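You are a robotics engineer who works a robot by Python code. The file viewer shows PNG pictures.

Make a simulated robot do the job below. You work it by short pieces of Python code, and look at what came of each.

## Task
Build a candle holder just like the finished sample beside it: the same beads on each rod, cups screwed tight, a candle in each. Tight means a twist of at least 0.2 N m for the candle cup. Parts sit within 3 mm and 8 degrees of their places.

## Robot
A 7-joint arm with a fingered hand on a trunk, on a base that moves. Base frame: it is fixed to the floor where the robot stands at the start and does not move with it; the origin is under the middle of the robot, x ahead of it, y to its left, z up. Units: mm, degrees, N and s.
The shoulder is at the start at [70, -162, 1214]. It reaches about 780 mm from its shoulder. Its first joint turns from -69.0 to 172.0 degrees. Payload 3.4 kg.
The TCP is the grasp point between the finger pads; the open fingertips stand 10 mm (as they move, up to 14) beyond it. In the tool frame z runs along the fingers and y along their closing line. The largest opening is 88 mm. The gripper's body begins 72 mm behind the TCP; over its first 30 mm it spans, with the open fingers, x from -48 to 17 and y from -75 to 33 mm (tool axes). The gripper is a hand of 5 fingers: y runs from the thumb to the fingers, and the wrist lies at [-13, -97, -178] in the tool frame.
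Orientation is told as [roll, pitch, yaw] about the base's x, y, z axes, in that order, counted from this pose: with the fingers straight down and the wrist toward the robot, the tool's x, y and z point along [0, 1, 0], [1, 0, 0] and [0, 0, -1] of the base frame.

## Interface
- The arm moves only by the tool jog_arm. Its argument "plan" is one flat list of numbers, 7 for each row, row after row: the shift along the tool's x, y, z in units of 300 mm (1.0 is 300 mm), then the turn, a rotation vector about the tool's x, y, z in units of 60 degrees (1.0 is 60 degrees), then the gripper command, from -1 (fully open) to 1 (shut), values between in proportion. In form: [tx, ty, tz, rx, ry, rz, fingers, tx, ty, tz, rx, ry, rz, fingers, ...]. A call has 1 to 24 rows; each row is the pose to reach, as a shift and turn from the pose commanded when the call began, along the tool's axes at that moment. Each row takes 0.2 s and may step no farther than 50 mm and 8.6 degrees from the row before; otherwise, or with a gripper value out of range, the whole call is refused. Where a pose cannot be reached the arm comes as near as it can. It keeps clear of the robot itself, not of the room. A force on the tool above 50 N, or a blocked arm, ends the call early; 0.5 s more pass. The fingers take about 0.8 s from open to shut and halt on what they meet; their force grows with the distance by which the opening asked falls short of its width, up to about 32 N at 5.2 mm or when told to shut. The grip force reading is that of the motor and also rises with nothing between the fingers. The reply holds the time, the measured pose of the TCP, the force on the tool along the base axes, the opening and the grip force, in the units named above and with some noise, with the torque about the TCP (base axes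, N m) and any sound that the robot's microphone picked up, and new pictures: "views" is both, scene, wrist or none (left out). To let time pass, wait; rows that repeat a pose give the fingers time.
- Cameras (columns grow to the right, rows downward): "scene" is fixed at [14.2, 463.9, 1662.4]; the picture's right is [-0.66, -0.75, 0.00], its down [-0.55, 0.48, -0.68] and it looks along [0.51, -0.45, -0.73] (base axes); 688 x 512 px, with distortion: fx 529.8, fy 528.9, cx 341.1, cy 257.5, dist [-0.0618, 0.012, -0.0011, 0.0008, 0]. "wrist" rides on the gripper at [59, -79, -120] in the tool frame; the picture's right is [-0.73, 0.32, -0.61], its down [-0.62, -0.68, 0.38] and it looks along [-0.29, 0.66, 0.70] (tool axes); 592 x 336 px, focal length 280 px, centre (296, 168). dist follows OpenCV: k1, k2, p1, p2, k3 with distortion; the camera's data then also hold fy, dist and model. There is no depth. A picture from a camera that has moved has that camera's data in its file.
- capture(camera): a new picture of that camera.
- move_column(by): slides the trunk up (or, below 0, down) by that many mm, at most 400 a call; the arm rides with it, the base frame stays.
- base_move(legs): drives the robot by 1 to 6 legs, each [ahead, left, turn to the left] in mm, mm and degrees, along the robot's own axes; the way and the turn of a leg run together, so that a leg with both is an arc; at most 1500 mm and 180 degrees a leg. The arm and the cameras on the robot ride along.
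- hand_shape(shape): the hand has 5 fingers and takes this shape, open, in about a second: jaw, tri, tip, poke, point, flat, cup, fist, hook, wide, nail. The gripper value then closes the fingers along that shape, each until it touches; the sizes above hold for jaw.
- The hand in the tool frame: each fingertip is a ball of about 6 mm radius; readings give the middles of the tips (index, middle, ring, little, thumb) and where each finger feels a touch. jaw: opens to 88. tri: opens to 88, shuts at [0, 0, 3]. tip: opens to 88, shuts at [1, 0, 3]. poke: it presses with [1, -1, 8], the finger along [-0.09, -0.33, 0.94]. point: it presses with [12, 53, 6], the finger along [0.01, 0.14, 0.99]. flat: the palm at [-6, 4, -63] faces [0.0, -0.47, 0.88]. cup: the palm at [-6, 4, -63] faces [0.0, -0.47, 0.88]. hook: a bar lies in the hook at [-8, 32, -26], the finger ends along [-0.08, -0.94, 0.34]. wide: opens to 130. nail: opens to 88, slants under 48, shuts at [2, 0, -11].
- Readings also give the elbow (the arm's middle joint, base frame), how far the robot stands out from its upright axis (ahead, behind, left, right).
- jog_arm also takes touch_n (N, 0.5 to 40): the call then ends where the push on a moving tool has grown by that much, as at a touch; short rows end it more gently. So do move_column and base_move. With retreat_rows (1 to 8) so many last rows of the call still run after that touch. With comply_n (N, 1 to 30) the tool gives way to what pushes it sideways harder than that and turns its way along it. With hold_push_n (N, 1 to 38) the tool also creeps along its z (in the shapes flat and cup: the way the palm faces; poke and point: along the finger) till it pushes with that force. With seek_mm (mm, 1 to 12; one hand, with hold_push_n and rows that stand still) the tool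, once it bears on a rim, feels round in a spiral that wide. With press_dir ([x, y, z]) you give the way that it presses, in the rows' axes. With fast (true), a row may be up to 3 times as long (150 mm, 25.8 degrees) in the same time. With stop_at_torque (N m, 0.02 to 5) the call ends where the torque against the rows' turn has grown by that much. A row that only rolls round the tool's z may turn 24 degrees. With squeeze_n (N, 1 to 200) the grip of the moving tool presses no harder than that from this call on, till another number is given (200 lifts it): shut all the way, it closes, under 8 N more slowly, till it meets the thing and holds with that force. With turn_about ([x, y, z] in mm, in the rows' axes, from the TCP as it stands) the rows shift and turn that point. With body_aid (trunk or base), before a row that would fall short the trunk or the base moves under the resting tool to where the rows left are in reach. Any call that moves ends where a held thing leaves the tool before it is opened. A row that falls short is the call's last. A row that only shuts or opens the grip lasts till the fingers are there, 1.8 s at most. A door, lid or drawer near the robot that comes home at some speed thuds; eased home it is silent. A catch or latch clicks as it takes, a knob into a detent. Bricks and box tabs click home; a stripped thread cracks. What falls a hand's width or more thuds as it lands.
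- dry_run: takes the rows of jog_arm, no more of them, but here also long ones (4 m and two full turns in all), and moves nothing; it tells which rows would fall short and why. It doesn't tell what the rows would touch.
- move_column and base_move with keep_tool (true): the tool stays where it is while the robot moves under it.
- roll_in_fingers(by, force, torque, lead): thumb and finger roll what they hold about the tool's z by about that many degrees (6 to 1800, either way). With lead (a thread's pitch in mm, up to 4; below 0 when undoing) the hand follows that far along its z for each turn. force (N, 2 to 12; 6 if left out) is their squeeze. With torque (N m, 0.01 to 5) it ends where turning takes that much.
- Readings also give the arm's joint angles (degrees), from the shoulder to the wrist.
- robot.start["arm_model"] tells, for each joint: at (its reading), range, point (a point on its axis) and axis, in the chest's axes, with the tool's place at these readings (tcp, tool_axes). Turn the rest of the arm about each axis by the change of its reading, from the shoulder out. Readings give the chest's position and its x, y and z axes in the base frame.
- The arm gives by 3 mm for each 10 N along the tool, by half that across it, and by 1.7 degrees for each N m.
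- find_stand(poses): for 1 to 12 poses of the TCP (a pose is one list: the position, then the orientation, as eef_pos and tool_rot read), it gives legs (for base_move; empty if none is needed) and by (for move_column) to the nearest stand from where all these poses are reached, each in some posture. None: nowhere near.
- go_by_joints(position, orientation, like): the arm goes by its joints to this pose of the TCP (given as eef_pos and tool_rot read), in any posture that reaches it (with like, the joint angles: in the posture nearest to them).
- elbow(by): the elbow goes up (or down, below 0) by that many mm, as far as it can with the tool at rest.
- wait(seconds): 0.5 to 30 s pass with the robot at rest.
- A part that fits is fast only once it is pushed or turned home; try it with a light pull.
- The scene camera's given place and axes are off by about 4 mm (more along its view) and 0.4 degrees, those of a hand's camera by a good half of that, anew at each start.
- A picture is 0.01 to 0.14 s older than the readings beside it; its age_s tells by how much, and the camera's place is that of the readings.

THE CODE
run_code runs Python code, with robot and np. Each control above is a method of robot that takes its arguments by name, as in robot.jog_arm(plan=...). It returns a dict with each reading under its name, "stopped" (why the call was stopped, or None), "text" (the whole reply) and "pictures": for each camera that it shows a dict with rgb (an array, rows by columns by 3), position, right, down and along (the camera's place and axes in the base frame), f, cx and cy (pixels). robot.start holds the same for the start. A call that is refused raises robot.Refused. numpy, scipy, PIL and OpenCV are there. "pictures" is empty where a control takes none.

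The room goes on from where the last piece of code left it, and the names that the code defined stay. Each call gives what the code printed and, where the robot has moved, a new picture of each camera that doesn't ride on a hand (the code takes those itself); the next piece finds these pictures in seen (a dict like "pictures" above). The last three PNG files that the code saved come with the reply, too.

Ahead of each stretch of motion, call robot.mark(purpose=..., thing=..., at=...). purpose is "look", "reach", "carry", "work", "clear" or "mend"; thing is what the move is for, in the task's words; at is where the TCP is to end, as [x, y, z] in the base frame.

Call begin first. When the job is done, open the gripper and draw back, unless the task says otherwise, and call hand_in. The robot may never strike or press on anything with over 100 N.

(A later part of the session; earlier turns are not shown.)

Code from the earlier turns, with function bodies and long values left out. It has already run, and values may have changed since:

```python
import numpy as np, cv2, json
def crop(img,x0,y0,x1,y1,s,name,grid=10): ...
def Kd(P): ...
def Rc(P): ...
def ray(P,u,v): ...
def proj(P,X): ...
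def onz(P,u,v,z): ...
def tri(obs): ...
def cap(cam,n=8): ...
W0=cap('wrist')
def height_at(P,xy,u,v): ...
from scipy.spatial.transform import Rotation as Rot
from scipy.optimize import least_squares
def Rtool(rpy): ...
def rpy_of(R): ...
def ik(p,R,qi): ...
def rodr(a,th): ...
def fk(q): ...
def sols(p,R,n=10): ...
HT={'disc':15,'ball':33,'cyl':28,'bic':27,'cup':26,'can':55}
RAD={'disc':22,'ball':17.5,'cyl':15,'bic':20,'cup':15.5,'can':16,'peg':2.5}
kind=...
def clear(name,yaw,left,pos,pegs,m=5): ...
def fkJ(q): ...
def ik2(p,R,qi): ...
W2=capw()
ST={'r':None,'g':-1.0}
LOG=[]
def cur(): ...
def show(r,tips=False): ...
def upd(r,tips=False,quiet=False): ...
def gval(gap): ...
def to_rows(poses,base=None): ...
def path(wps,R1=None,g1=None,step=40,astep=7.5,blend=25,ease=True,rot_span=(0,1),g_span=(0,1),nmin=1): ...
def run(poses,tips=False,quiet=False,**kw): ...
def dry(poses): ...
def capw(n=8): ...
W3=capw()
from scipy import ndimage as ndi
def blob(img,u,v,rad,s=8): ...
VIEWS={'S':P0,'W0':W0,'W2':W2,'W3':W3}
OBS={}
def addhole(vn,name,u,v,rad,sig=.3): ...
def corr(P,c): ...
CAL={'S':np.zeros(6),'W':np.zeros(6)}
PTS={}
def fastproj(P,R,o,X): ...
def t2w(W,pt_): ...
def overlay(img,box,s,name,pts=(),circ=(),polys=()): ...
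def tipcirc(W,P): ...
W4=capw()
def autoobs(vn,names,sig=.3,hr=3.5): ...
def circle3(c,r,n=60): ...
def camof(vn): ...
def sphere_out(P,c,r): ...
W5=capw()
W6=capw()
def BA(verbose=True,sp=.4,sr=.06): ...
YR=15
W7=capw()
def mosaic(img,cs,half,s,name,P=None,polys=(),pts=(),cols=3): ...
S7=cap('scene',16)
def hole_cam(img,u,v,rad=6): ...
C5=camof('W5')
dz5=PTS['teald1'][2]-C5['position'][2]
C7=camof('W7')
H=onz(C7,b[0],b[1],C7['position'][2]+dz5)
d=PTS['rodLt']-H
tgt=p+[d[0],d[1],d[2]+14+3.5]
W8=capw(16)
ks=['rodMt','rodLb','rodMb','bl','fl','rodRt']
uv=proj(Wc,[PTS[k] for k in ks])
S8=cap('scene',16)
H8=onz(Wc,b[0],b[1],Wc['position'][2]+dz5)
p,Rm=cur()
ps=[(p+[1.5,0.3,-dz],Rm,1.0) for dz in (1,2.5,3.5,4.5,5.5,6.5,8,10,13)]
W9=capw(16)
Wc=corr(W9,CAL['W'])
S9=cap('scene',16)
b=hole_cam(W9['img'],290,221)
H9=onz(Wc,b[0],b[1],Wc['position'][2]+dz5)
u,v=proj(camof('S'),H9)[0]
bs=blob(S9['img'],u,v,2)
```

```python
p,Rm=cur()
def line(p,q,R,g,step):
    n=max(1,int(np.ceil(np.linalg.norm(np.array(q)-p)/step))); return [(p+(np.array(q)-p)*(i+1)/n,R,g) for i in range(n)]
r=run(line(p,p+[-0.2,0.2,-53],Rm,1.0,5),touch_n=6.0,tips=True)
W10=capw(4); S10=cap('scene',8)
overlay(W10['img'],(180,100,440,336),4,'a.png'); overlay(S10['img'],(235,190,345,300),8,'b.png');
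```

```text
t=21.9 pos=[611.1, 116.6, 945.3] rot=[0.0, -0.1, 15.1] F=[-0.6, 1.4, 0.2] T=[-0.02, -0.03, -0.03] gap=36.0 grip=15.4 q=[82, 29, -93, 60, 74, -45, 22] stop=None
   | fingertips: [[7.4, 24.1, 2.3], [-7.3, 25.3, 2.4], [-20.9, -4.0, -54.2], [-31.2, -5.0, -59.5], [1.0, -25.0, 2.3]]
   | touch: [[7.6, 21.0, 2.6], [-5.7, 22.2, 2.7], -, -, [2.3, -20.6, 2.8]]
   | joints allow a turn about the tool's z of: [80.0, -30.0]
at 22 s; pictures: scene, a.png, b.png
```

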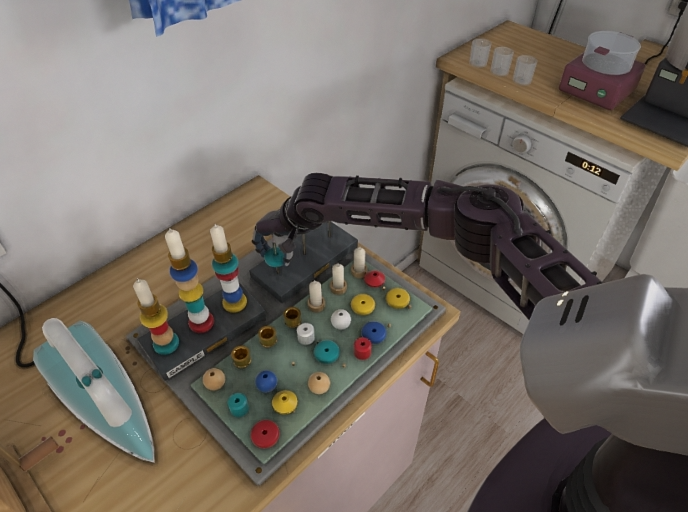

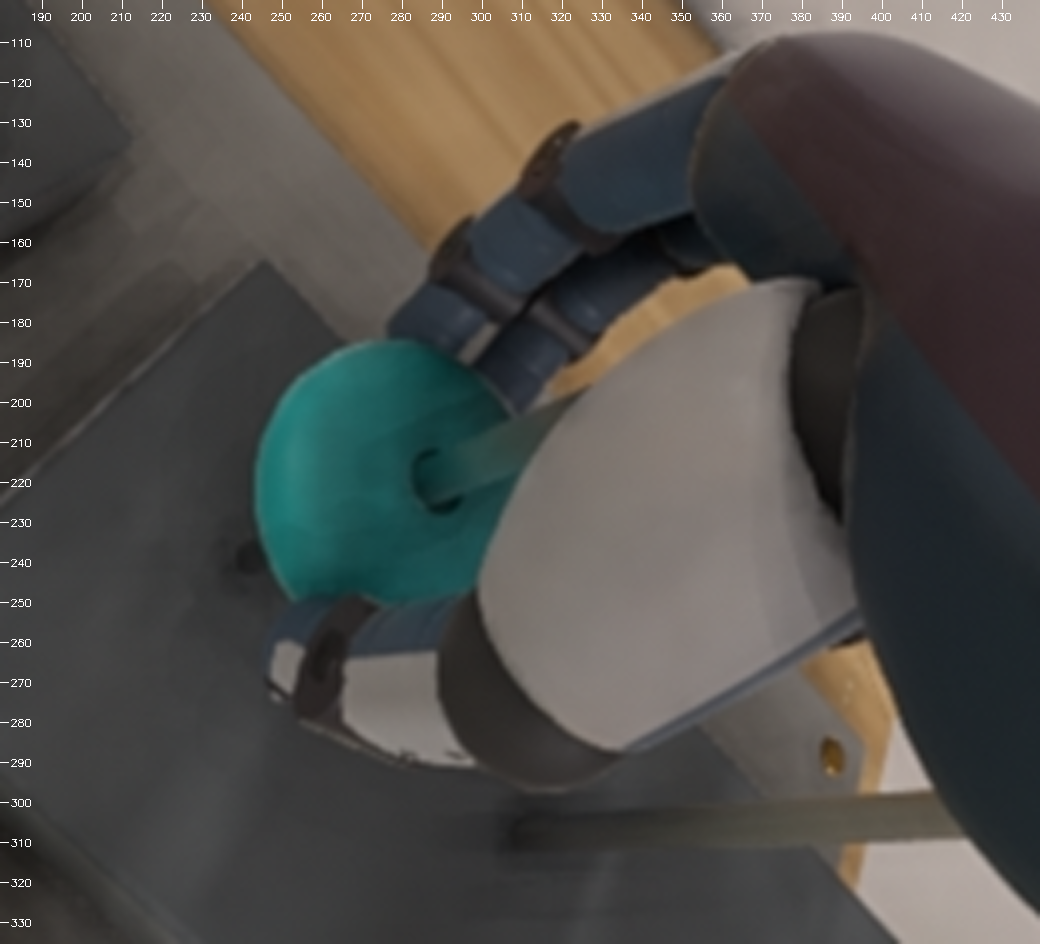

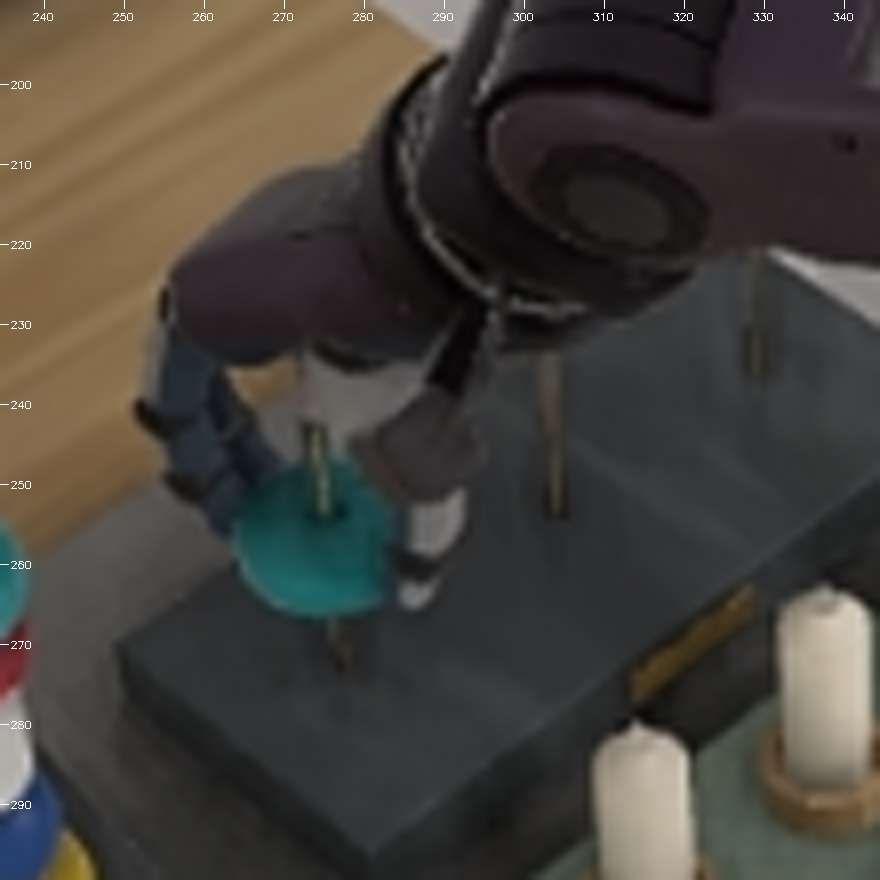

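```python
MAT=881.7
def chain(first,wps,**kw):
    """rows 'first', then a smooth path on from their last pose"""
    S_=ST['r']; g_=ST['g']; p,R,g=first[-1]
    ST['r']=dict(S_,eef_pos=list(p),tool_rot=list(rpy_of(R))); ST['g']=g
    try: ps=path(wps,**kw)
    finally: ST['r']=S_; ST['g']=g_
    return first+ps
def leave_to(rod,name,yaw,gap,open_gap,hover=28,zsafe=None,label=None,via=None):
    p,Rm=cur(); tip=PTS[f'rod{rod}t']; b=PTS[name]
    robot.mark(purpose='clear',thing='the bead on the rod',at=[float(p[0]),float(p[1]),float(tip[2]+22)])
    go=gval(open_gap)
    r=run([(p,Rm,go),(p,Rm,go)],quiet=True); print('released: gap',r['finger_gap'],[l for l in r['text'].split('\n') if 'sound' in l or 'heard' in l or 'thud' in l],r['stopped'])
    zs=max(tip[2]+40,zsafe or 0)
    robot.mark(purpose='reach',thing=label or name,at=[float(b[0]),float(b[1]),float(b[2]-10)])
    wps=[[p[0],p[1],zs]]+(via or [[p[0]-70,p[1]+(b[1]-p[1])*.15,zs]])+[[b[0],b[1],b[2]+hover+45],[b[0],b[1],b[2]+hover]]
    ps=path(wps,Rtool([0,0,yaw]),gval(gap),blend=22,step=42,rot_span=(.3,.85),g_span=(.3,.8))
    return run(ps)
r=leave_to('L','wood2',15,48,54,label='wooden ball bead')
def see_hole(name,W=None,hr=3.6):
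    W=W or capw(6); P=corr(W,CAL['W']); u,v=proj(P,PTS[name])[0]; d=(PTS[name]-P['position'])@P['along']
    b=blob(W['img'],u,v,hr*280/d*.9); X=onz(P,b[0],b[1],PTS[name][2]); print(name,'seen',X.round(1),'map',PTS[name].round(1),'r',round(b[2]*d/280,1))
    return W,P,X,b
W,P,X,b=see_hole('wood2')
overlay(W['img'],(100,60,420,336),4,'a.png',pts=[b[:2]],circ=tipcirc(W,P));
```

```text
released: gap 54.3 [] None
t=26.3 pos=[368.7, 214.0, 942.6] rot=[0.0, 0.1, 15.2] F=[-0.4, 0.1, 0.3] T=[0.0, -0.02, 0.04] gap=47.1 grip=0.0 q=[89, 39, -110, 129, 38, -70, 89] stop=None
   | joints allow a turn about the tool's z of: [120.0, -50.0]
wood2 seen [373.  209.3 915.8] map [372.  210.2 915.8] r 3.2
at 26 s; pictures: scene, a.png
```

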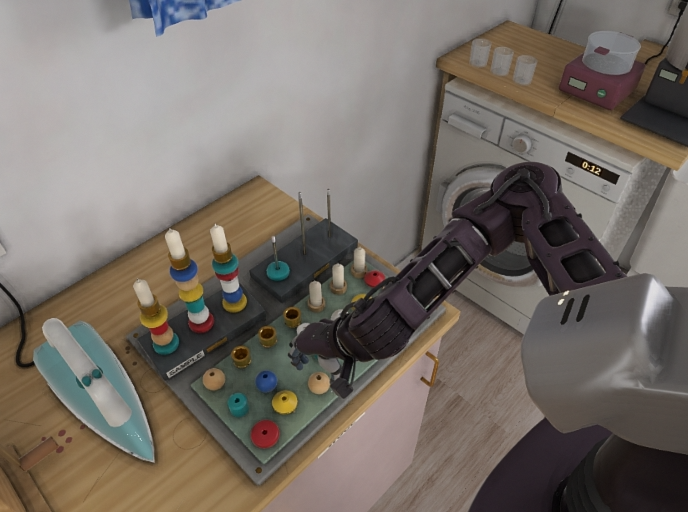

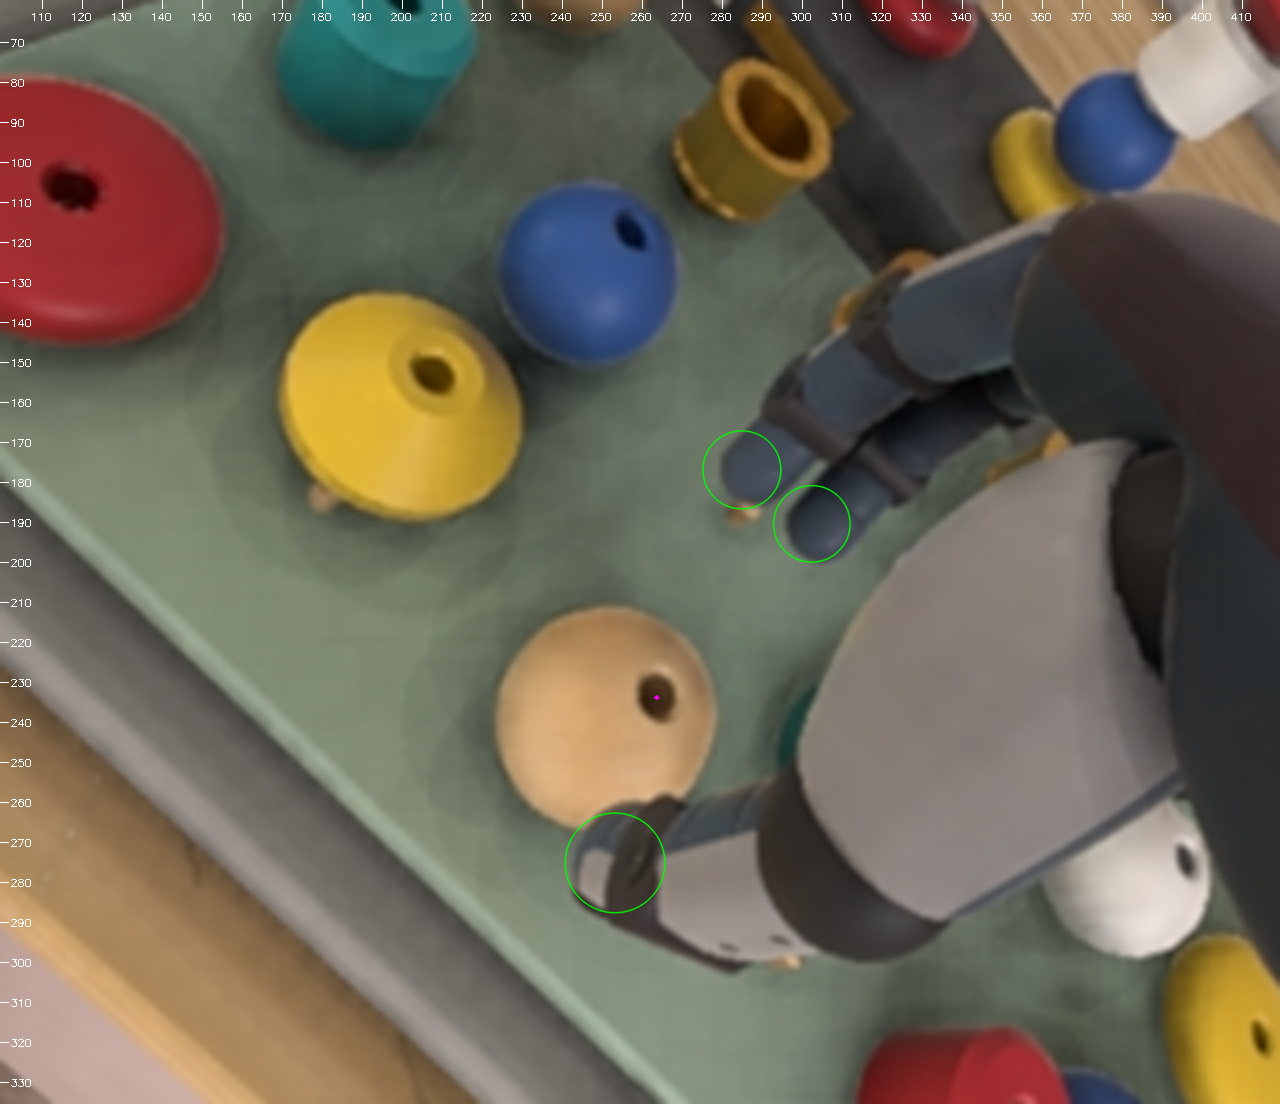

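```python
for nm,Wk in [('W0',W0),('W2',W2),('W3',W3),('W4',W4),('W5',W5),('W6',W6),('W7',W7),('W8',W8),('W9',W9),('W10',W10),('W',W)]:
    Rt=Rtool(Wk['rpy']); print(nm,(Wk['position']-Wk['eef']-Rt@[59,-79,-120]).round(1),np.degrees(Rot.from_matrix((Rt.T@Rc(Wk))@(Rtool(W3['rpy']).T@Rc(W3)).T).as_rotvec()).round(2))
MOUNT=np.array([59,-79,-120.]); RM=Rot.from_matrix([Rtool(Wk['rpy']).T@Rc(Wk) for Wk in (W0,W2,W3,W4,W5,W6,W7,W8,W9,W10,W)]).mean().as_matrix()
def fused(W):
    Rt=Rot.from_matrix([Rtool(W['rpy']),Rc(W)@RM.T]).mean().as_matrix()
    return (W['eef']+W['position']-Rt@MOUNT)/2,Rt
def cam_at(p,R,W):
    Q=dict(W); Q['position']=p+R@MOUNT; Q['right'],Q['down'],Q['along']=(R@RM).T; return corr(Q,CAL['W'])
pf,Rf=fused(W); print(pf,rpy_of(Rf))
print([ (l['tool_rot']) for l in LOG])
```

```text
W0 [ 0.3 -0.8 -0.6] [-0.07 -0.06  0.05]
W2 [-0.5  1.1 -0. ] [-0.04  0.03  0.1 ]
W3 [ 0.6 -0.2  0.3] [0. 0. 0.]
W4 [ 0.8  0.6 -0.2] [0.1  0.04 0.11]
W5 [-0.1 -0.1 -0. ] [ 0.15  0.01 -0.04]
W6 [ 0.5 -0.4  0.6] [ 0.11  0.04 -0.06]
W7 [-0.3  0.3  1. ] [0.2  0.08 0.23]
W8 [-1.4  0.5  0.7] [ 0.1  -0.04  0.14]
W9 [ 0.8  0.2 -1.6] [-0.09 -0.12  0.16]
W10 [-1.3  2.2 -0.3] [0.07 0.01 0.05]
W [ 1.2 -1.1  0.2] [0.02 0.12 0.25]
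[369.2748893  213.4587358  942.66149002] [ 0.05644378  0.08637303 15.12099667]
[[0.0, -0.1, 29.8], [0.0, 0.1, 30.4], [0.1, 0.0, 29.7], [0.1, 0.0, 29.7], [-0.2, 0.2, 15.3], [0.1, -0.2, 15.2], [0.1, -0.1, 15.2], [0.0, -0.1, 15.1], [0.0, -0.1, 15.2], [0.0, 0.1, 15.2]]
at 26 s; pictures: none, as the robot has not moved
```

```python
from scipy.spatial import ConvexHull
def profile(k):
    if k=='ball':
        a=np.radians(np.linspace(-72,72,19)); return np.c_[17.8*np.cos(a),17.8*np.sin(a)]
    if k=='disc':
        a=np.radians(np.linspace(-90,90,13)); return np.c_[16+6.3*np.cos(a),7*np.sin(a)]
    if k=='cyl': return np.array([[12,-15],[14.5,-12.5],[14.5,12.5],[12,15]])
    if k=='bic': return np.array([[8,-13],[20.3,-1.5],[20.3,1.5],[8,13]])
    if k=='cup': return np.array([[14,-13],[14,13.]])
    if k=='can': return np.array([[10.5,-25],[10.5,25.]])
def model(k,c,t,n=72):
    pr=profile(k); a=np.linspace(0,2*np.pi,n,endpoint=False); Rr=Rot.from_rotvec([np.radians(t[0]),np.radians(t[1]),0]).as_matrix()
    X=np.concatenate([np.c_[r*np.cos(a),r*np.sin(a),z+0*a] for r,z in pr]); return X@Rr.T+c,Rr[:,2]
def pj(P,X): return fastproj(P,Rc(P),np.array(P['position']),np.atleast_2d(X))
THB=np.array([(378,168),(345,180),(321,198),(305,221),(296,246),(286,262),(286,340),(600,340),(600,100),(378,100)],np.float32)
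def free(u,v,vth): return cv2.pointPolygonTest(THB,(float(u),float(v)),True)<-2 and not (v>vth and u>236) and 3<u<588 and 3<v<332
def fitbead(W,P,k,c0,hole=None,fixz=None,tilt_sd=10,dbg=None,vth=None):
    img=cv2.GaussianBlur(W['img'].astype(np.float32),(0,0),.5); h=HT[k]/2
    if vth is None:
        pf,Rf=fused(W); vth=pj(cam_at(pf,Rf,W),pf+Rf@W['tips'][4])[0,1]-19
    x=np.r_[c0,0,0.]
    for it,rg in enumerate((5,3,2,2)):
        X,a=model(k,x[:3],x[3:]); uv=pj(P,X); hull=uv[ConvexHull(uv).vertices]; hull=np.vstack([hull,hull[:1]])
        s=np.r_[0,np.cumsum(np.linalg.norm(np.diff(hull,axis=0),axis=1))]; si=np.linspace(0,s[-1],90,endpoint=False)
        pts=np.c_[np.interp(si,s,hull[:,0]),np.interp(si,s,hull[:,1])]; tg_=np.roll(pts,-1,0)-np.roll(pts,1,0); N=np.c_[tg_[:,1],-tg_[:,0]]; N/=np.linalg.norm(N,axis=1)[:,None]
        N*=np.sign(((pts-pts.mean(0))*N).sum(1))[:,None]
        E=[];NN=[];ds=np.arange(-rg-1,rg+1.01,.25)
        for q,nv in zip(pts,N):
            if not free(*q,vth): continue
            sm=q+np.outer(ds,nv); col=np.stack([ndi.map_coordinates(img[:,:,ch],[sm[:,1],sm[:,0]],order=1) for ch in range(3)],1)
            gr=np.linalg.norm(col[4:]-col[:-4],axis=1); i=gr.argmax()
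            if gr[i]<7 or i in(0,len(gr)-1): continue
            lo,hi=max(0,i-4),min(len(gr),i+5); w_=np.clip(gr[lo:hi]-.6*gr[i],0,None); E.append(q+nv*(ds[2:-2][lo:hi]@w_/w_.sum())); NN.append(nv)
        E=np.array(E);NN=np.array(NN)
        def f(y):
            X,a=model(k,y[:3],y[3:]); uv=pj(P,X); r_=[((uv@NN.T).max(0)-(E*NN).sum(1))/.6,y[3:]/tilt_sd]
            if hole is not None: r_.append((pj(P,y[:3]+a*h)[0]-hole[:2])/.15)
            if fixz is not None: r_.append([(y[2]-fixz[0])/fixz[1]])
            return np.concatenate(r_)
        sol=least_squares(f,x,loss='soft_l1',x_scale=1.,diff_step=None); x=sol.x
    X,a=model(k,x[:3],x[3:]); res=f(x)[:len(E)]*.6
    if dbg:
        uv=pj(P,X); hull=uv[ConvexHull(uv).vertices]; cc=uv.mean(0).astype(int)
        overlay(W['img'],(max(0,cc[0]-75),max(0,cc[1]-65),cc[0]+75,min(336,cc[1]+65)),5,dbg,pts=list(E)+([hole[:2]] if hole is not None else []),polys=[np.vstack([hull,hull[:1]])])
    return x[:3],x[3:],a,(len(E),round(float(np.median(np.abs(res))),2),round(float(res.mean()),2))
def test(W,k,zc,uv,dbg=None,fix=True):
    pf,Rf=fused(W); P=cam_at(pf,Rf,W); b=blob(W['img'],*uv,5.5); top=onz(P,b[0],b[1],zc+HT[k]/2)
    c,t,a,q=fitbead(W,P,k,top-[0,0,HT[k]/2],b,(zc,.3) if fix else None,dbg=dbg); print(k,'c',c.round(2),'tool',(Rf.T@(c-pf)).round(2),'tilt',t.round(1),q)
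for fix in(True,False):
    test(W,'ball',898.8,(263.7,233.8),'a.png',fix)
    test(W5,'disc',888.7,(288.5,225),'b.png',fix)
    test(W6,'disc',888.7,(289.7,222.6),None,fix)
    test(W7,'disc',1045.3,(290,221),'c.png',fix)
    test(W8,'disc',1008,(290,221),None,fix)
```

```text
ball c [372.64 210.13 900.49] tool [-4.14  2.45 42.16] tilt [-0.4 -3.8] (69, 0.15, -0.12)
disc c [436.87 214.84 888.23] tool [-2.54 -0.65  3.03] tilt [ 3.7 -3.1] (53, 0.21, 0.18)
disc c [437.76 214.79 888.46] tool [-2.41  0.66  2.9 ] tilt [ 2.9 -0.2] (45, 0.21, 0.12)
disc c [ 614.12  118.86 1044.75] tool [-2.78  1.63  2.89] tilt [ 0.5 -0.5] (45, 0.48, 0.06)
disc c [ 609.    117.19 1007.9 ] tool [-2.29  1.19  2.73] tilt [ 1.8 -1.2] (44, 0.41, 0.05)
ball c [372.14 210.27 901.35] tool [-3.87  2.   41.3 ] tilt [-0.7 -3.9] (69, 0.14, 0.0)
disc c [437.85 214.96 886.71] tool [-2.92  0.26  4.55] tilt [ 5.4 -3.2] (53, 0.29, 0.08)
disc c [438.48 214.82 887.44] tool [-2.74  1.29  3.92] tilt [ 3.3 -0.6] (45, 0.24, 0.06)
disc c [ 616.14  118.45 1041.92] tool [-3.7   3.48  5.72] tilt [ 1.7 -2.4] (45, 0.35, -0.02)
disc c [ 609.37  117.11 1007.46] tool [-2.47  1.51  3.17] tilt [ 2.  -1.6] (44, 0.35, 0.03)
at 26 s; pictures: a.png, b.png, c.png
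```

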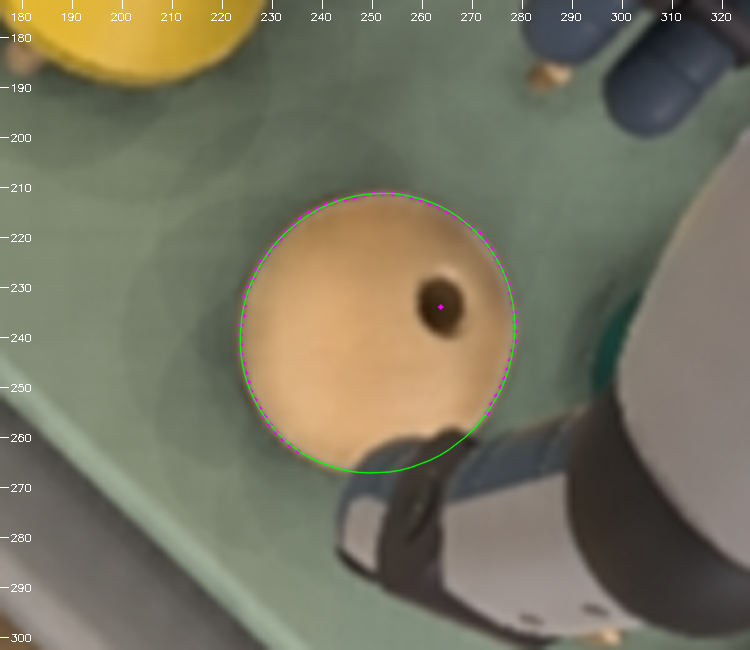

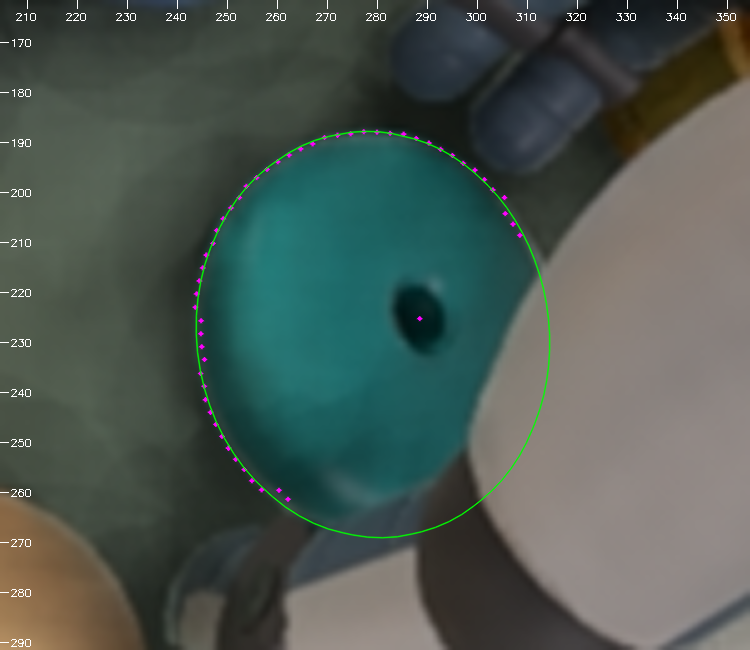

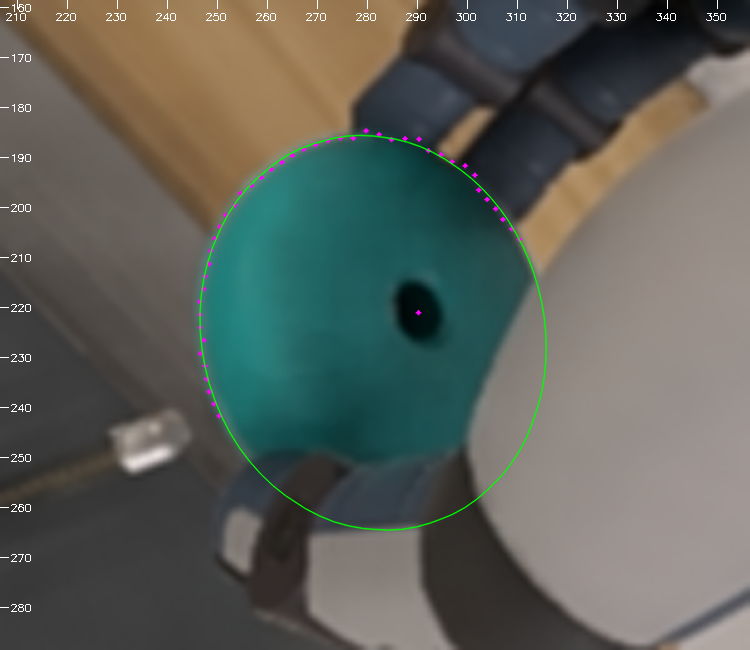

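```python
VIEWS['W11']=W; W11=W
autoobs('W11',['reddisc','blueball','ybic','wood2','whiteball','yd1'])
BA(('rod','wood','teald1'))
HH={k:HT[k]/2 for k in HT}
src=None
def edgefit(W,P,k,c0):
    return fitbead(W,P,k,c0,None,None,tilt_sd=.01,vth=250)
for vn,names in [('W4',['blueball','wood1','ybic','tealcyl','teald1','reddisc']),('W11',['wood2','blueball','ybic','reddisc']),('W3',['blueball','wood1','wood2','ybic','tealcyl','teald1','reddisc']),('W2',['whiteball','whitecyl','redcyl','blued','yd1','yd2','redbic'])]:
    P=camof(vn)
    for n in names:
        k=kind[n]; c,t,a,q=edgefit(VIEWS[vn],P,k,PTS[n]-[0,0,HT[k]/2])
        # slide along the ray until it lies on the hole's vertical
        o=P['position']; d=c-o; s=((PTS[n][:2]-o[:2])@d[:2])/(d[:2]@d[:2]); c2=o+s*d
        print(vn,n,'scale',round(s,3),'hole above centre',round(PTS[n][2]-c2[2],2),'side',round(float(np.linalg.norm(c2[:2]-PTS[n][:2])),2),q)
```

```text
reddisc [2.9 0.1] r 3.6; blueball [1.6 0.2] r 2.9; ybic [2.1 0.3] r 3.2; wood2 [ 1.9 -0.1] r 3.2; whiteball [1.3 0.5] r 2.7; yd1 [1.2 0.2] r 2.8; 
S [ 0.13 -1.59  0.57  0.18 -0.33  0.19] W [ 3.16  0.17 -0.64 -0.14 -0.14 -0.19] sd [1.19 1.26 0.93 0.12 0.1  0.1 ]
S rms 0.2 [] [0.]
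W0 rms 0.26 [] [-0.43 -0.37 -0.31  0.09 -0.14  0.08]
W2 rms 0.38 [('rodLt', [1.0, -0.2]), ('rodLb', [-0.9, 0.6]), ('bl', [-0.4, -1.0])] [ 0.27  0.04  0.07  0.    0.03 -0.01]
W3 rms 0.16 [] [-0.38  0.49  0.06 -0.07 -0.02 -0.01]
W4 rms 0.07 [] [ 0.62 -0.11 -0.16  0.01  0.02  0.02]
W5 rms 0.07 [] [ 0.17 -0.64  0.19  0.03  0.01 -0.  ]
W7 rms 0.2 [] [-0.05  0.22  0.02 -0.01  0.    0.  ]
W11 rms 0.08 [] [-0.48 -0.02 -0.17  0.01 -0.04 -0.02]
wood1 [489.4 335.2 915.7] [1.5 1.5 0.7]
wood2 [371.2 209.2 915.7] [1.3 1.3 0.7]
teald1 [435.  214.3 895.7] [1.4 1.3 0.4]
rodRt [ 620.1  -22.3 1023.1] [1.6 1.7 1.3]
rodRb [620.1 -22.4 898.2] [1.6 1.7 1.1]
rodMt [ 614.7   47.3 1056.1] [1.5 1.6 0.9]
rodMb [614.7  47.2 898.2] [1.5 1.6 1.1]
rodLt [609.2 117.  996.4] [1.5 1.5 1.2]
rodLb [609.2 116.9 898.2] [1.5 1.5 1.1]
W4 blueball scale 0.99 hole above centre 16.2 side 0.07 (90, 0.32, -0.03)
W4 wood1 scale 1.01 hole above centre 16.39 side 0.34 (85, 0.15, -0.04)
W4 ybic scale 0.98 hole above centre 11.29 side 0.47 (88, 0.16, 0.02)
W4 tealcyl scale 0.995 hole above centre 14.65 side 0.17 (80, 0.43, -0.07)
W4 teald1 scale 0.993 hole above centre 5.29 side 0.11 (60, 0.36, 0.03)
W4 reddisc scale 0.998 hole above centre 6.42 side 0.28 (58, 0.27, -0.01)
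W11 wood2 scale 1.001 hole above centre 15.22 side 0.26 (66, 0.14, 0.0)
W11 blueball scale 0.986 hole above centre 16.57 side 0.04 (90, 0.35, 0.02)
W11 ybic scale 0.984 hole above centre 11.44 side 0.22 (86, 0.16, 0.04)
W11 reddisc scale 0.986 hole above centre 6.07 side 0.38 (90, 0.16, -0.0)
W3 blueball scale 0.999 hole above centre 16.32 side 0.17 (90, 0.29, -0.0)
W3 wood1 scale 1.008 hole above centre 15.93 side 0.11 (90, 0.1, 0.01)
W3 wood2 scale 0.998 hole above centre 13.29 side 0.03 (90, 0.12, -0.0)
W3 ybic scale 0.985 hole above centre 10.92 side 0.36 (90, 0.11, -0.02)
W3 tealcyl scale 1.014 hole above centre 16.07 side 0.14 (89, 0.44, 0.01)
W3 teald1 scale 0.985 hole above centre 4.61 side 0.17 (90, 0.15, 0.03)
W3 reddisc scale 0.989 hole above centre 6.03 side 0.2 (89, 0.12, -0.01)
W2 whiteball scale 1.01 hole above centre 14.63 side 0.15 (90, 0.07, -0.0)
W2 whitecyl scale 1.018 hole above centre 14.25 side 0.16 (90, 0.17, 0.02)
W2 redcyl scale 1.01 hole above centre 14.27 side 0.7 (87, 0.19, 0.12)
W2 blued scale 0.984 hole above centre 2.35 side 0.37 (84, 0.23, -0.03)
W2 yd1 scale 0.991 hole above centre 4.34 side 0.02 (90, 0.09, -0.0)
W2 yd2 scale 0.991 hole above centre 4.32 side 0.21 (90, 0.08, 0.0)
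W2 redbic scale 0.972 hole above centre 11.34 side 0.43 (85, 0.15, -0.08)
at 26 s; pictures: none, as the robot has not moved
```

```python
HH.update(ball=16.2,bic=11.4,cyl=14.4,disc=5.8)
def profile(k):
    if k=='ball':
        a=np.radians(np.linspace(-72,72,19)); return np.c_[17.8*np.cos(a),17.8*np.sin(a)]
    if k=='disc':
        a=np.radians(np.linspace(-90,90,13)); return np.c_[15.8+6.3*np.cos(a),7*np.sin(a)]
    if k=='cyl': return np.array([[12,-15],[14.5,-12.5],[14.5,12.5],[12,15]])
    if k=='bic': return np.array([[8,-13],[20.,-1.5],[20.,1.5],[8,13]])
    if k=='cup': return np.array([[14,-13],[14,13.]])
    if k=='can': return np.array([[10.5,-25],[10.5,25.]])
_fit=fitbead
def fitb(W,P,k,c0,hole=None,fixz=None,**kw):
    h=HT[k]; HT[k]=2*HH[k]
    try: return _fit(W,P,k,c0,hole,fixz,**kw)
    finally: HT[k]=h
CMD={'p':pf.copy(),'R':Rtool([0.05,0.05,15.15])}
def cur(): return CMD['p'].copy(),CMD['R'].copy()
def meas(): r=ST['r']; return np.array(r['eef_pos'],float),Rtool(r['tool_rot'])
def run(poses,tips=False,quiet=False,**kw):
    p0=CMD['p'].copy()
    r=robot.jog_arm(plan=to_rows(poses),**kw); upd(r,tips,quiet); pm,Rm_=meas()
    if r['stopped'] is None and not any(k in kw for k in('hold_push_n','comply_n','seek_mm')) and 'short' not in r['text']:
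        CMD['p']=np.array(poses[-1][0],float); CMD['R']=poses[-1][1].copy(); ST['g']=poses[-1][2]
    else:
        pts=[p0]+[np.array(q[0],float) for q in poses]; best=None
        for i in range(len(poses)):
            a,b=pts[i],pts[i+1]; d=b-a; t=np.clip((pm-a)@d/(d@d),0,1) if d@d>1e-9 else 1.; q=a+t*d; e=np.linalg.norm(q-pm)
            if best is None or e<=best[0]: best=(e,q,i)
        CMD['p']=best[1] if best[0]<3 and 'hold_push_n' not in kw else pm; CMD['R']=poses[best[2]][1].copy(); ST['g']=poses[best[2]][2]
        if np.degrees(Rot.from_matrix(CMD['R'].T@Rm_).magnitude())>1: CMD['R']=Rm_
    if not quiet: print('   meas-cmd',(pm-CMD['p']).round(1),np.degrees(Rot.from_matrix(Rm_@CMD['R'].T).as_rotvec()).round(2))
    return r
def chain(first,wps,**kw):
    C_=dict(CMD); g_=ST['g']; p,R,g=first[-1]; CMD.update(p=np.array(p,float),R=R); ST['g']=g
    try: ps=path(wps,**kw)
    finally: CMD.update(C_); ST['g']=g_
    return first+ps
def locate(name,W,dbg=None):
    k=kind[name]; pf,Rf=fused(W); P=cam_at(pf,Rf,W); u,v=proj(P,PTS[name])[0]; d=(PTS[name]-P['position'])@P['along']
    b=blob(W['img'],u,v,3.3*280/d); top=onz(P,b[0],b[1],PTS[name][2]); zc=PTS[name][2]-HH[k]
    c,t,a,q=fitb(W,P,k,top-[0,0,HH[k]],b,(zc,.15),dbg=dbg)
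    print(name,'centre',c.round(1),'map',PTS[name].round(1),'tilt',t.round(1),q,'tcp',pf.round(1)); return c,t,pf,Rf
GRIP={'disc':[-.6,.3,2.4],'ball':[-.6,.3,2.7],'cyl':[-.6,.3,1.0],'bic':[-.6,.3,2.7]}
HOLD={}
def down_on(name,W):
    k=kind[name]; c,t,pf,Rf=locate(name,W); p,Rm=cur()
    delta=(c-Rf@GRIP[k])-pf; print('delta',delta.round(1)); tgt=p+delta
    n=5; fr=[(.6,.18),(1,.45),(1,.72),(1,.92),(1,1)]
    ps=[(p+np.r_[delta[:2]*a,delta[2]*b],Rm,ST['g']) for a,b in fr]
    r=run(ps,touch_n=5.)
    W2_=capw(6); c2,t2,pf,Rf=locate(name,W2_,'a.png'); ct=Rf.T@(c2-pf); print('in tool',ct.round(2)); HOLD.update(name=name,pre=ct,pre_t=Rf.T@np.r_[t2,0],Wpre=W2_)
    return r
def inhand(W,P=None,dbg='b.png',z=None):
    k=kind[HOLD['name']]; pf,Rf=fused(W); P0_=cam_at(pf,Rf,W); ct=HOLD.get('ct',HOLD['pre']); c0=pf+Rf@ct
    u,v=proj(P0_,c0+[0,0,HH[k]])[0]; b=blob(W['img'],u,v,5.6); zc=c0[2]
    top=onz(P0_,b[0],b[1],zc+HH[k]); c,t,a,q=fitb(W,P0_,k,top-[0,0,HH[k]],b,(zc,.25),dbg=dbg)
    ct=Rf.T@(c-pf); tt=Rf.T@np.r_[t,0]; print('in hand',ct.round(2),'tilt',tt[:2].round(1),'was',HOLD['pre'].round(2),HOLD['pre_t'][:2].round(1),q,'hole px',np.round(b,1))
    HOLD.update(ct=ct,tt=tt,axis=Rf.T@a); return ct,tt
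r=down_on('wood2',W11)
```

```text
wood2 centre [371.8 209.3 899.6] map [371.2 209.2 915.7] tilt [ 0.3 -2.4] (67, 0.16, -0.14) tcp [369.3 213.5 942.7]
delta [  2.1  -3.6 -40.3]
t=28.3 pos=[371.1, 210.0, 900.4] rot=[0.1, 0.1, 15.2] F=[-0.1, -0.1, -0.4] T=[0.01, 0.02, -0.01] gap=47.1 grip=0.1 q=[83, 38, -111, 125, 31, -68, 89] stop=None
   | joints allow a turn about the tool's z of: [110.0, -50.0]
   meas-cmd [-0.2  0.2 -1.9] [0.04 0.06 0.05]
wood2 centre [369.4 209.5 899.5] map [371.2 209.2 915.7] tilt [-1.  -2.2] (55, 0.15, 0.13) tcp [371.1 209.6 900.8]
in tool [ 0.31 -1.6   1.34]
at 28 s; pictures: scene, a.png
```

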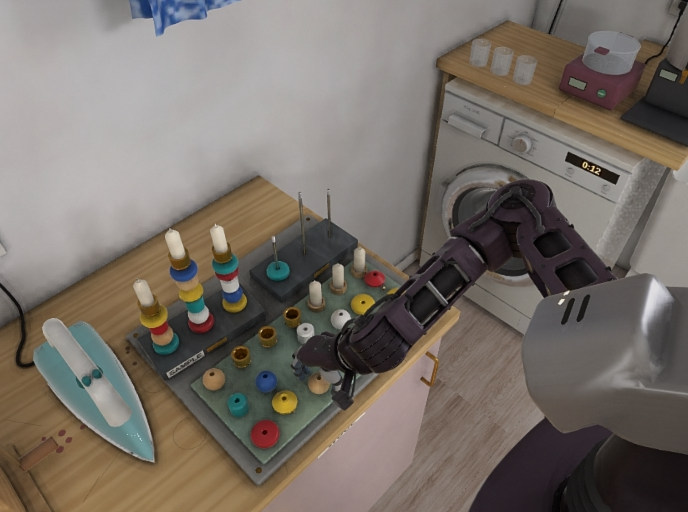

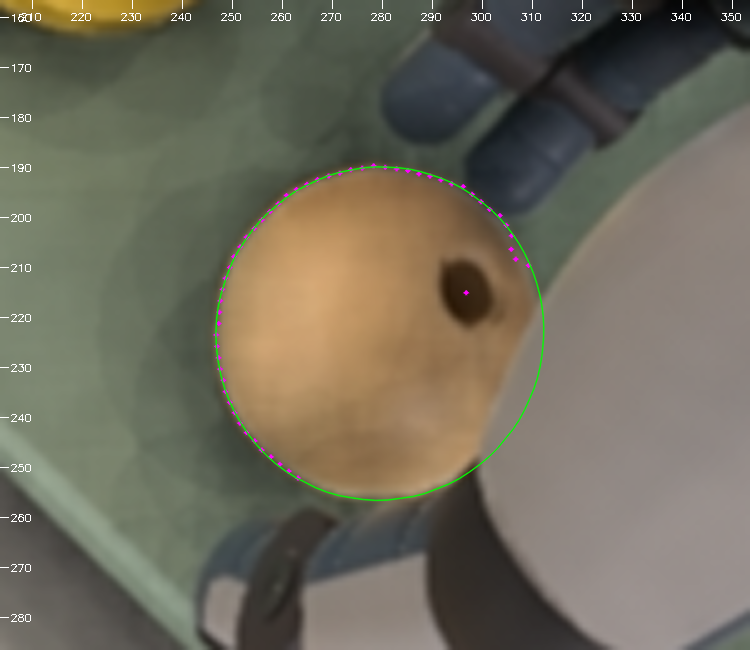

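```python
def grip(sq=15):
    p,Rm=cur(); k=kind[HOLD['name']]; e=np.clip((HOLD['pre']-GRIP[k])*.5,-1,1); tp=p+Rm@np.r_[e[:2],0]
    r=run([(tp,Rm,gval(2*RAD[k]+1)),(tp,Rm,1.0)],tips=True,squeeze_n=sq); HOLD.pop('ct',None)
    W=capw(6); inhand(W); return r
def carry(rod,label,hover=51,zsafe=None,via=None):
    p,Rm=cur(); tip=PTS[f'rod{rod}t']; R1=Rtool([0,0,YR]); off=R1@HOLD['ct']; xy=tip[:2]-off[:2]-BIAS.get(rod,np.zeros(2))
    robot.mark(purpose='carry',thing=f'{label} onto the {RN[rod]} rod',at=[float(xy[0]),float(xy[1]),float(tip[2]+10)])
    up=[(p+[0,0,d],Rm,1.0) for d in (4,13)]; zt=tip[2]+hover
    wps=[np.r_[p[:2],max(p[2]+75,zsafe or 0)]]+(via or [np.r_[xy+(p[:2]-xy)*min(.6,75/np.linalg.norm(p[:2]-xy)),zt+18]])+[np.r_[xy,zt+18],np.r_[xy,zt]]
    ps=chain(up,wps,R1=R1,blend=45,step=40,rot_span=(.15,.8))
    return run(ps)
RN={'L':'left','M':'middle','R':'right'}; BIAS={}
r=grip()
if r['finger_gap']>22:
    r=carry('L','wooden ball bead')
    W=capw(12); inhand(W,dbg='b.png'); P=cam_at(*fused(W),W)
    ks=['rodLt','rodMt','rodLb','rodMb','bl','fl']
    overlay(W['img'],(100,60,420,336),4,'a.png',pts=proj(P,[PTS[k] for k in ks]));
```

```text
t=30.0 pos=[369.7, 210.3, 902.2] rot=[0.1, 0.1, 15.2] F=[0.0, 0.3, 0.3] T=[-0.02, -0.01, -0.02] gap=27.7 grip=14.8 q=[82, 39, -111, 125, 31, -68, 89] stop=None
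   | fingertips: [[7.5, 19.2, 2.6], [-6.9, 19.7, 3.3], [-20.8, -5.6, -49.6], [-30.3, -7.2, -55.5], [0.5, -19.8, 2.1]]
   | touch: [[7.2, 15.5, 2.8], [-6.5, 17.2, 3.8], -, -, [-0.3, -17.3, 3.3]]
   | joints allow a turn about the tool's z of: [110.0, -50.0]
   meas-cmd [-0.6  0.3 -0.1] [0.04 0.06 0.05]
in hand [-0.29 -1.54  1.4 ] tilt [-6.8  1.2] was [ 0.31 -1.6   1.34] [-1.9 -1.5] (42, 0.16, 0.06) hole px [297.7 218.8   6.4]
t=33.0 pos=[610.2, 113.7, 1048.4] rot=[0.0, 0.1, 14.6] F=[0.3, 0.1, 0.0] T=[-0.03, -0.01, -0.01] gap=26.9 grip=15.1 q=[96, 30, -99, 63, 84, -52, 22] stop=None
   | touch: [[6.7, 15.5, 3.0], [-6.8, 16.4, 3.1], -, -, [-0.7, -16.8, 2.2]]
   | joints allow a turn about the tool's z of: [80.0, -40.0]
   meas-cmd [-0.4 -4.   1. ] [-0.03  0.1  -0.4 ]
in hand [-0.4  -1.5   1.42] tilt [-7.   0.5] was [ 0.31 -1.6   1.34] [-1.9 -1.5] (41, 0.17, 0.05) hole px [297.5 218.8   6.1]
at 33 s; pictures: scene, b.png, a.png
```

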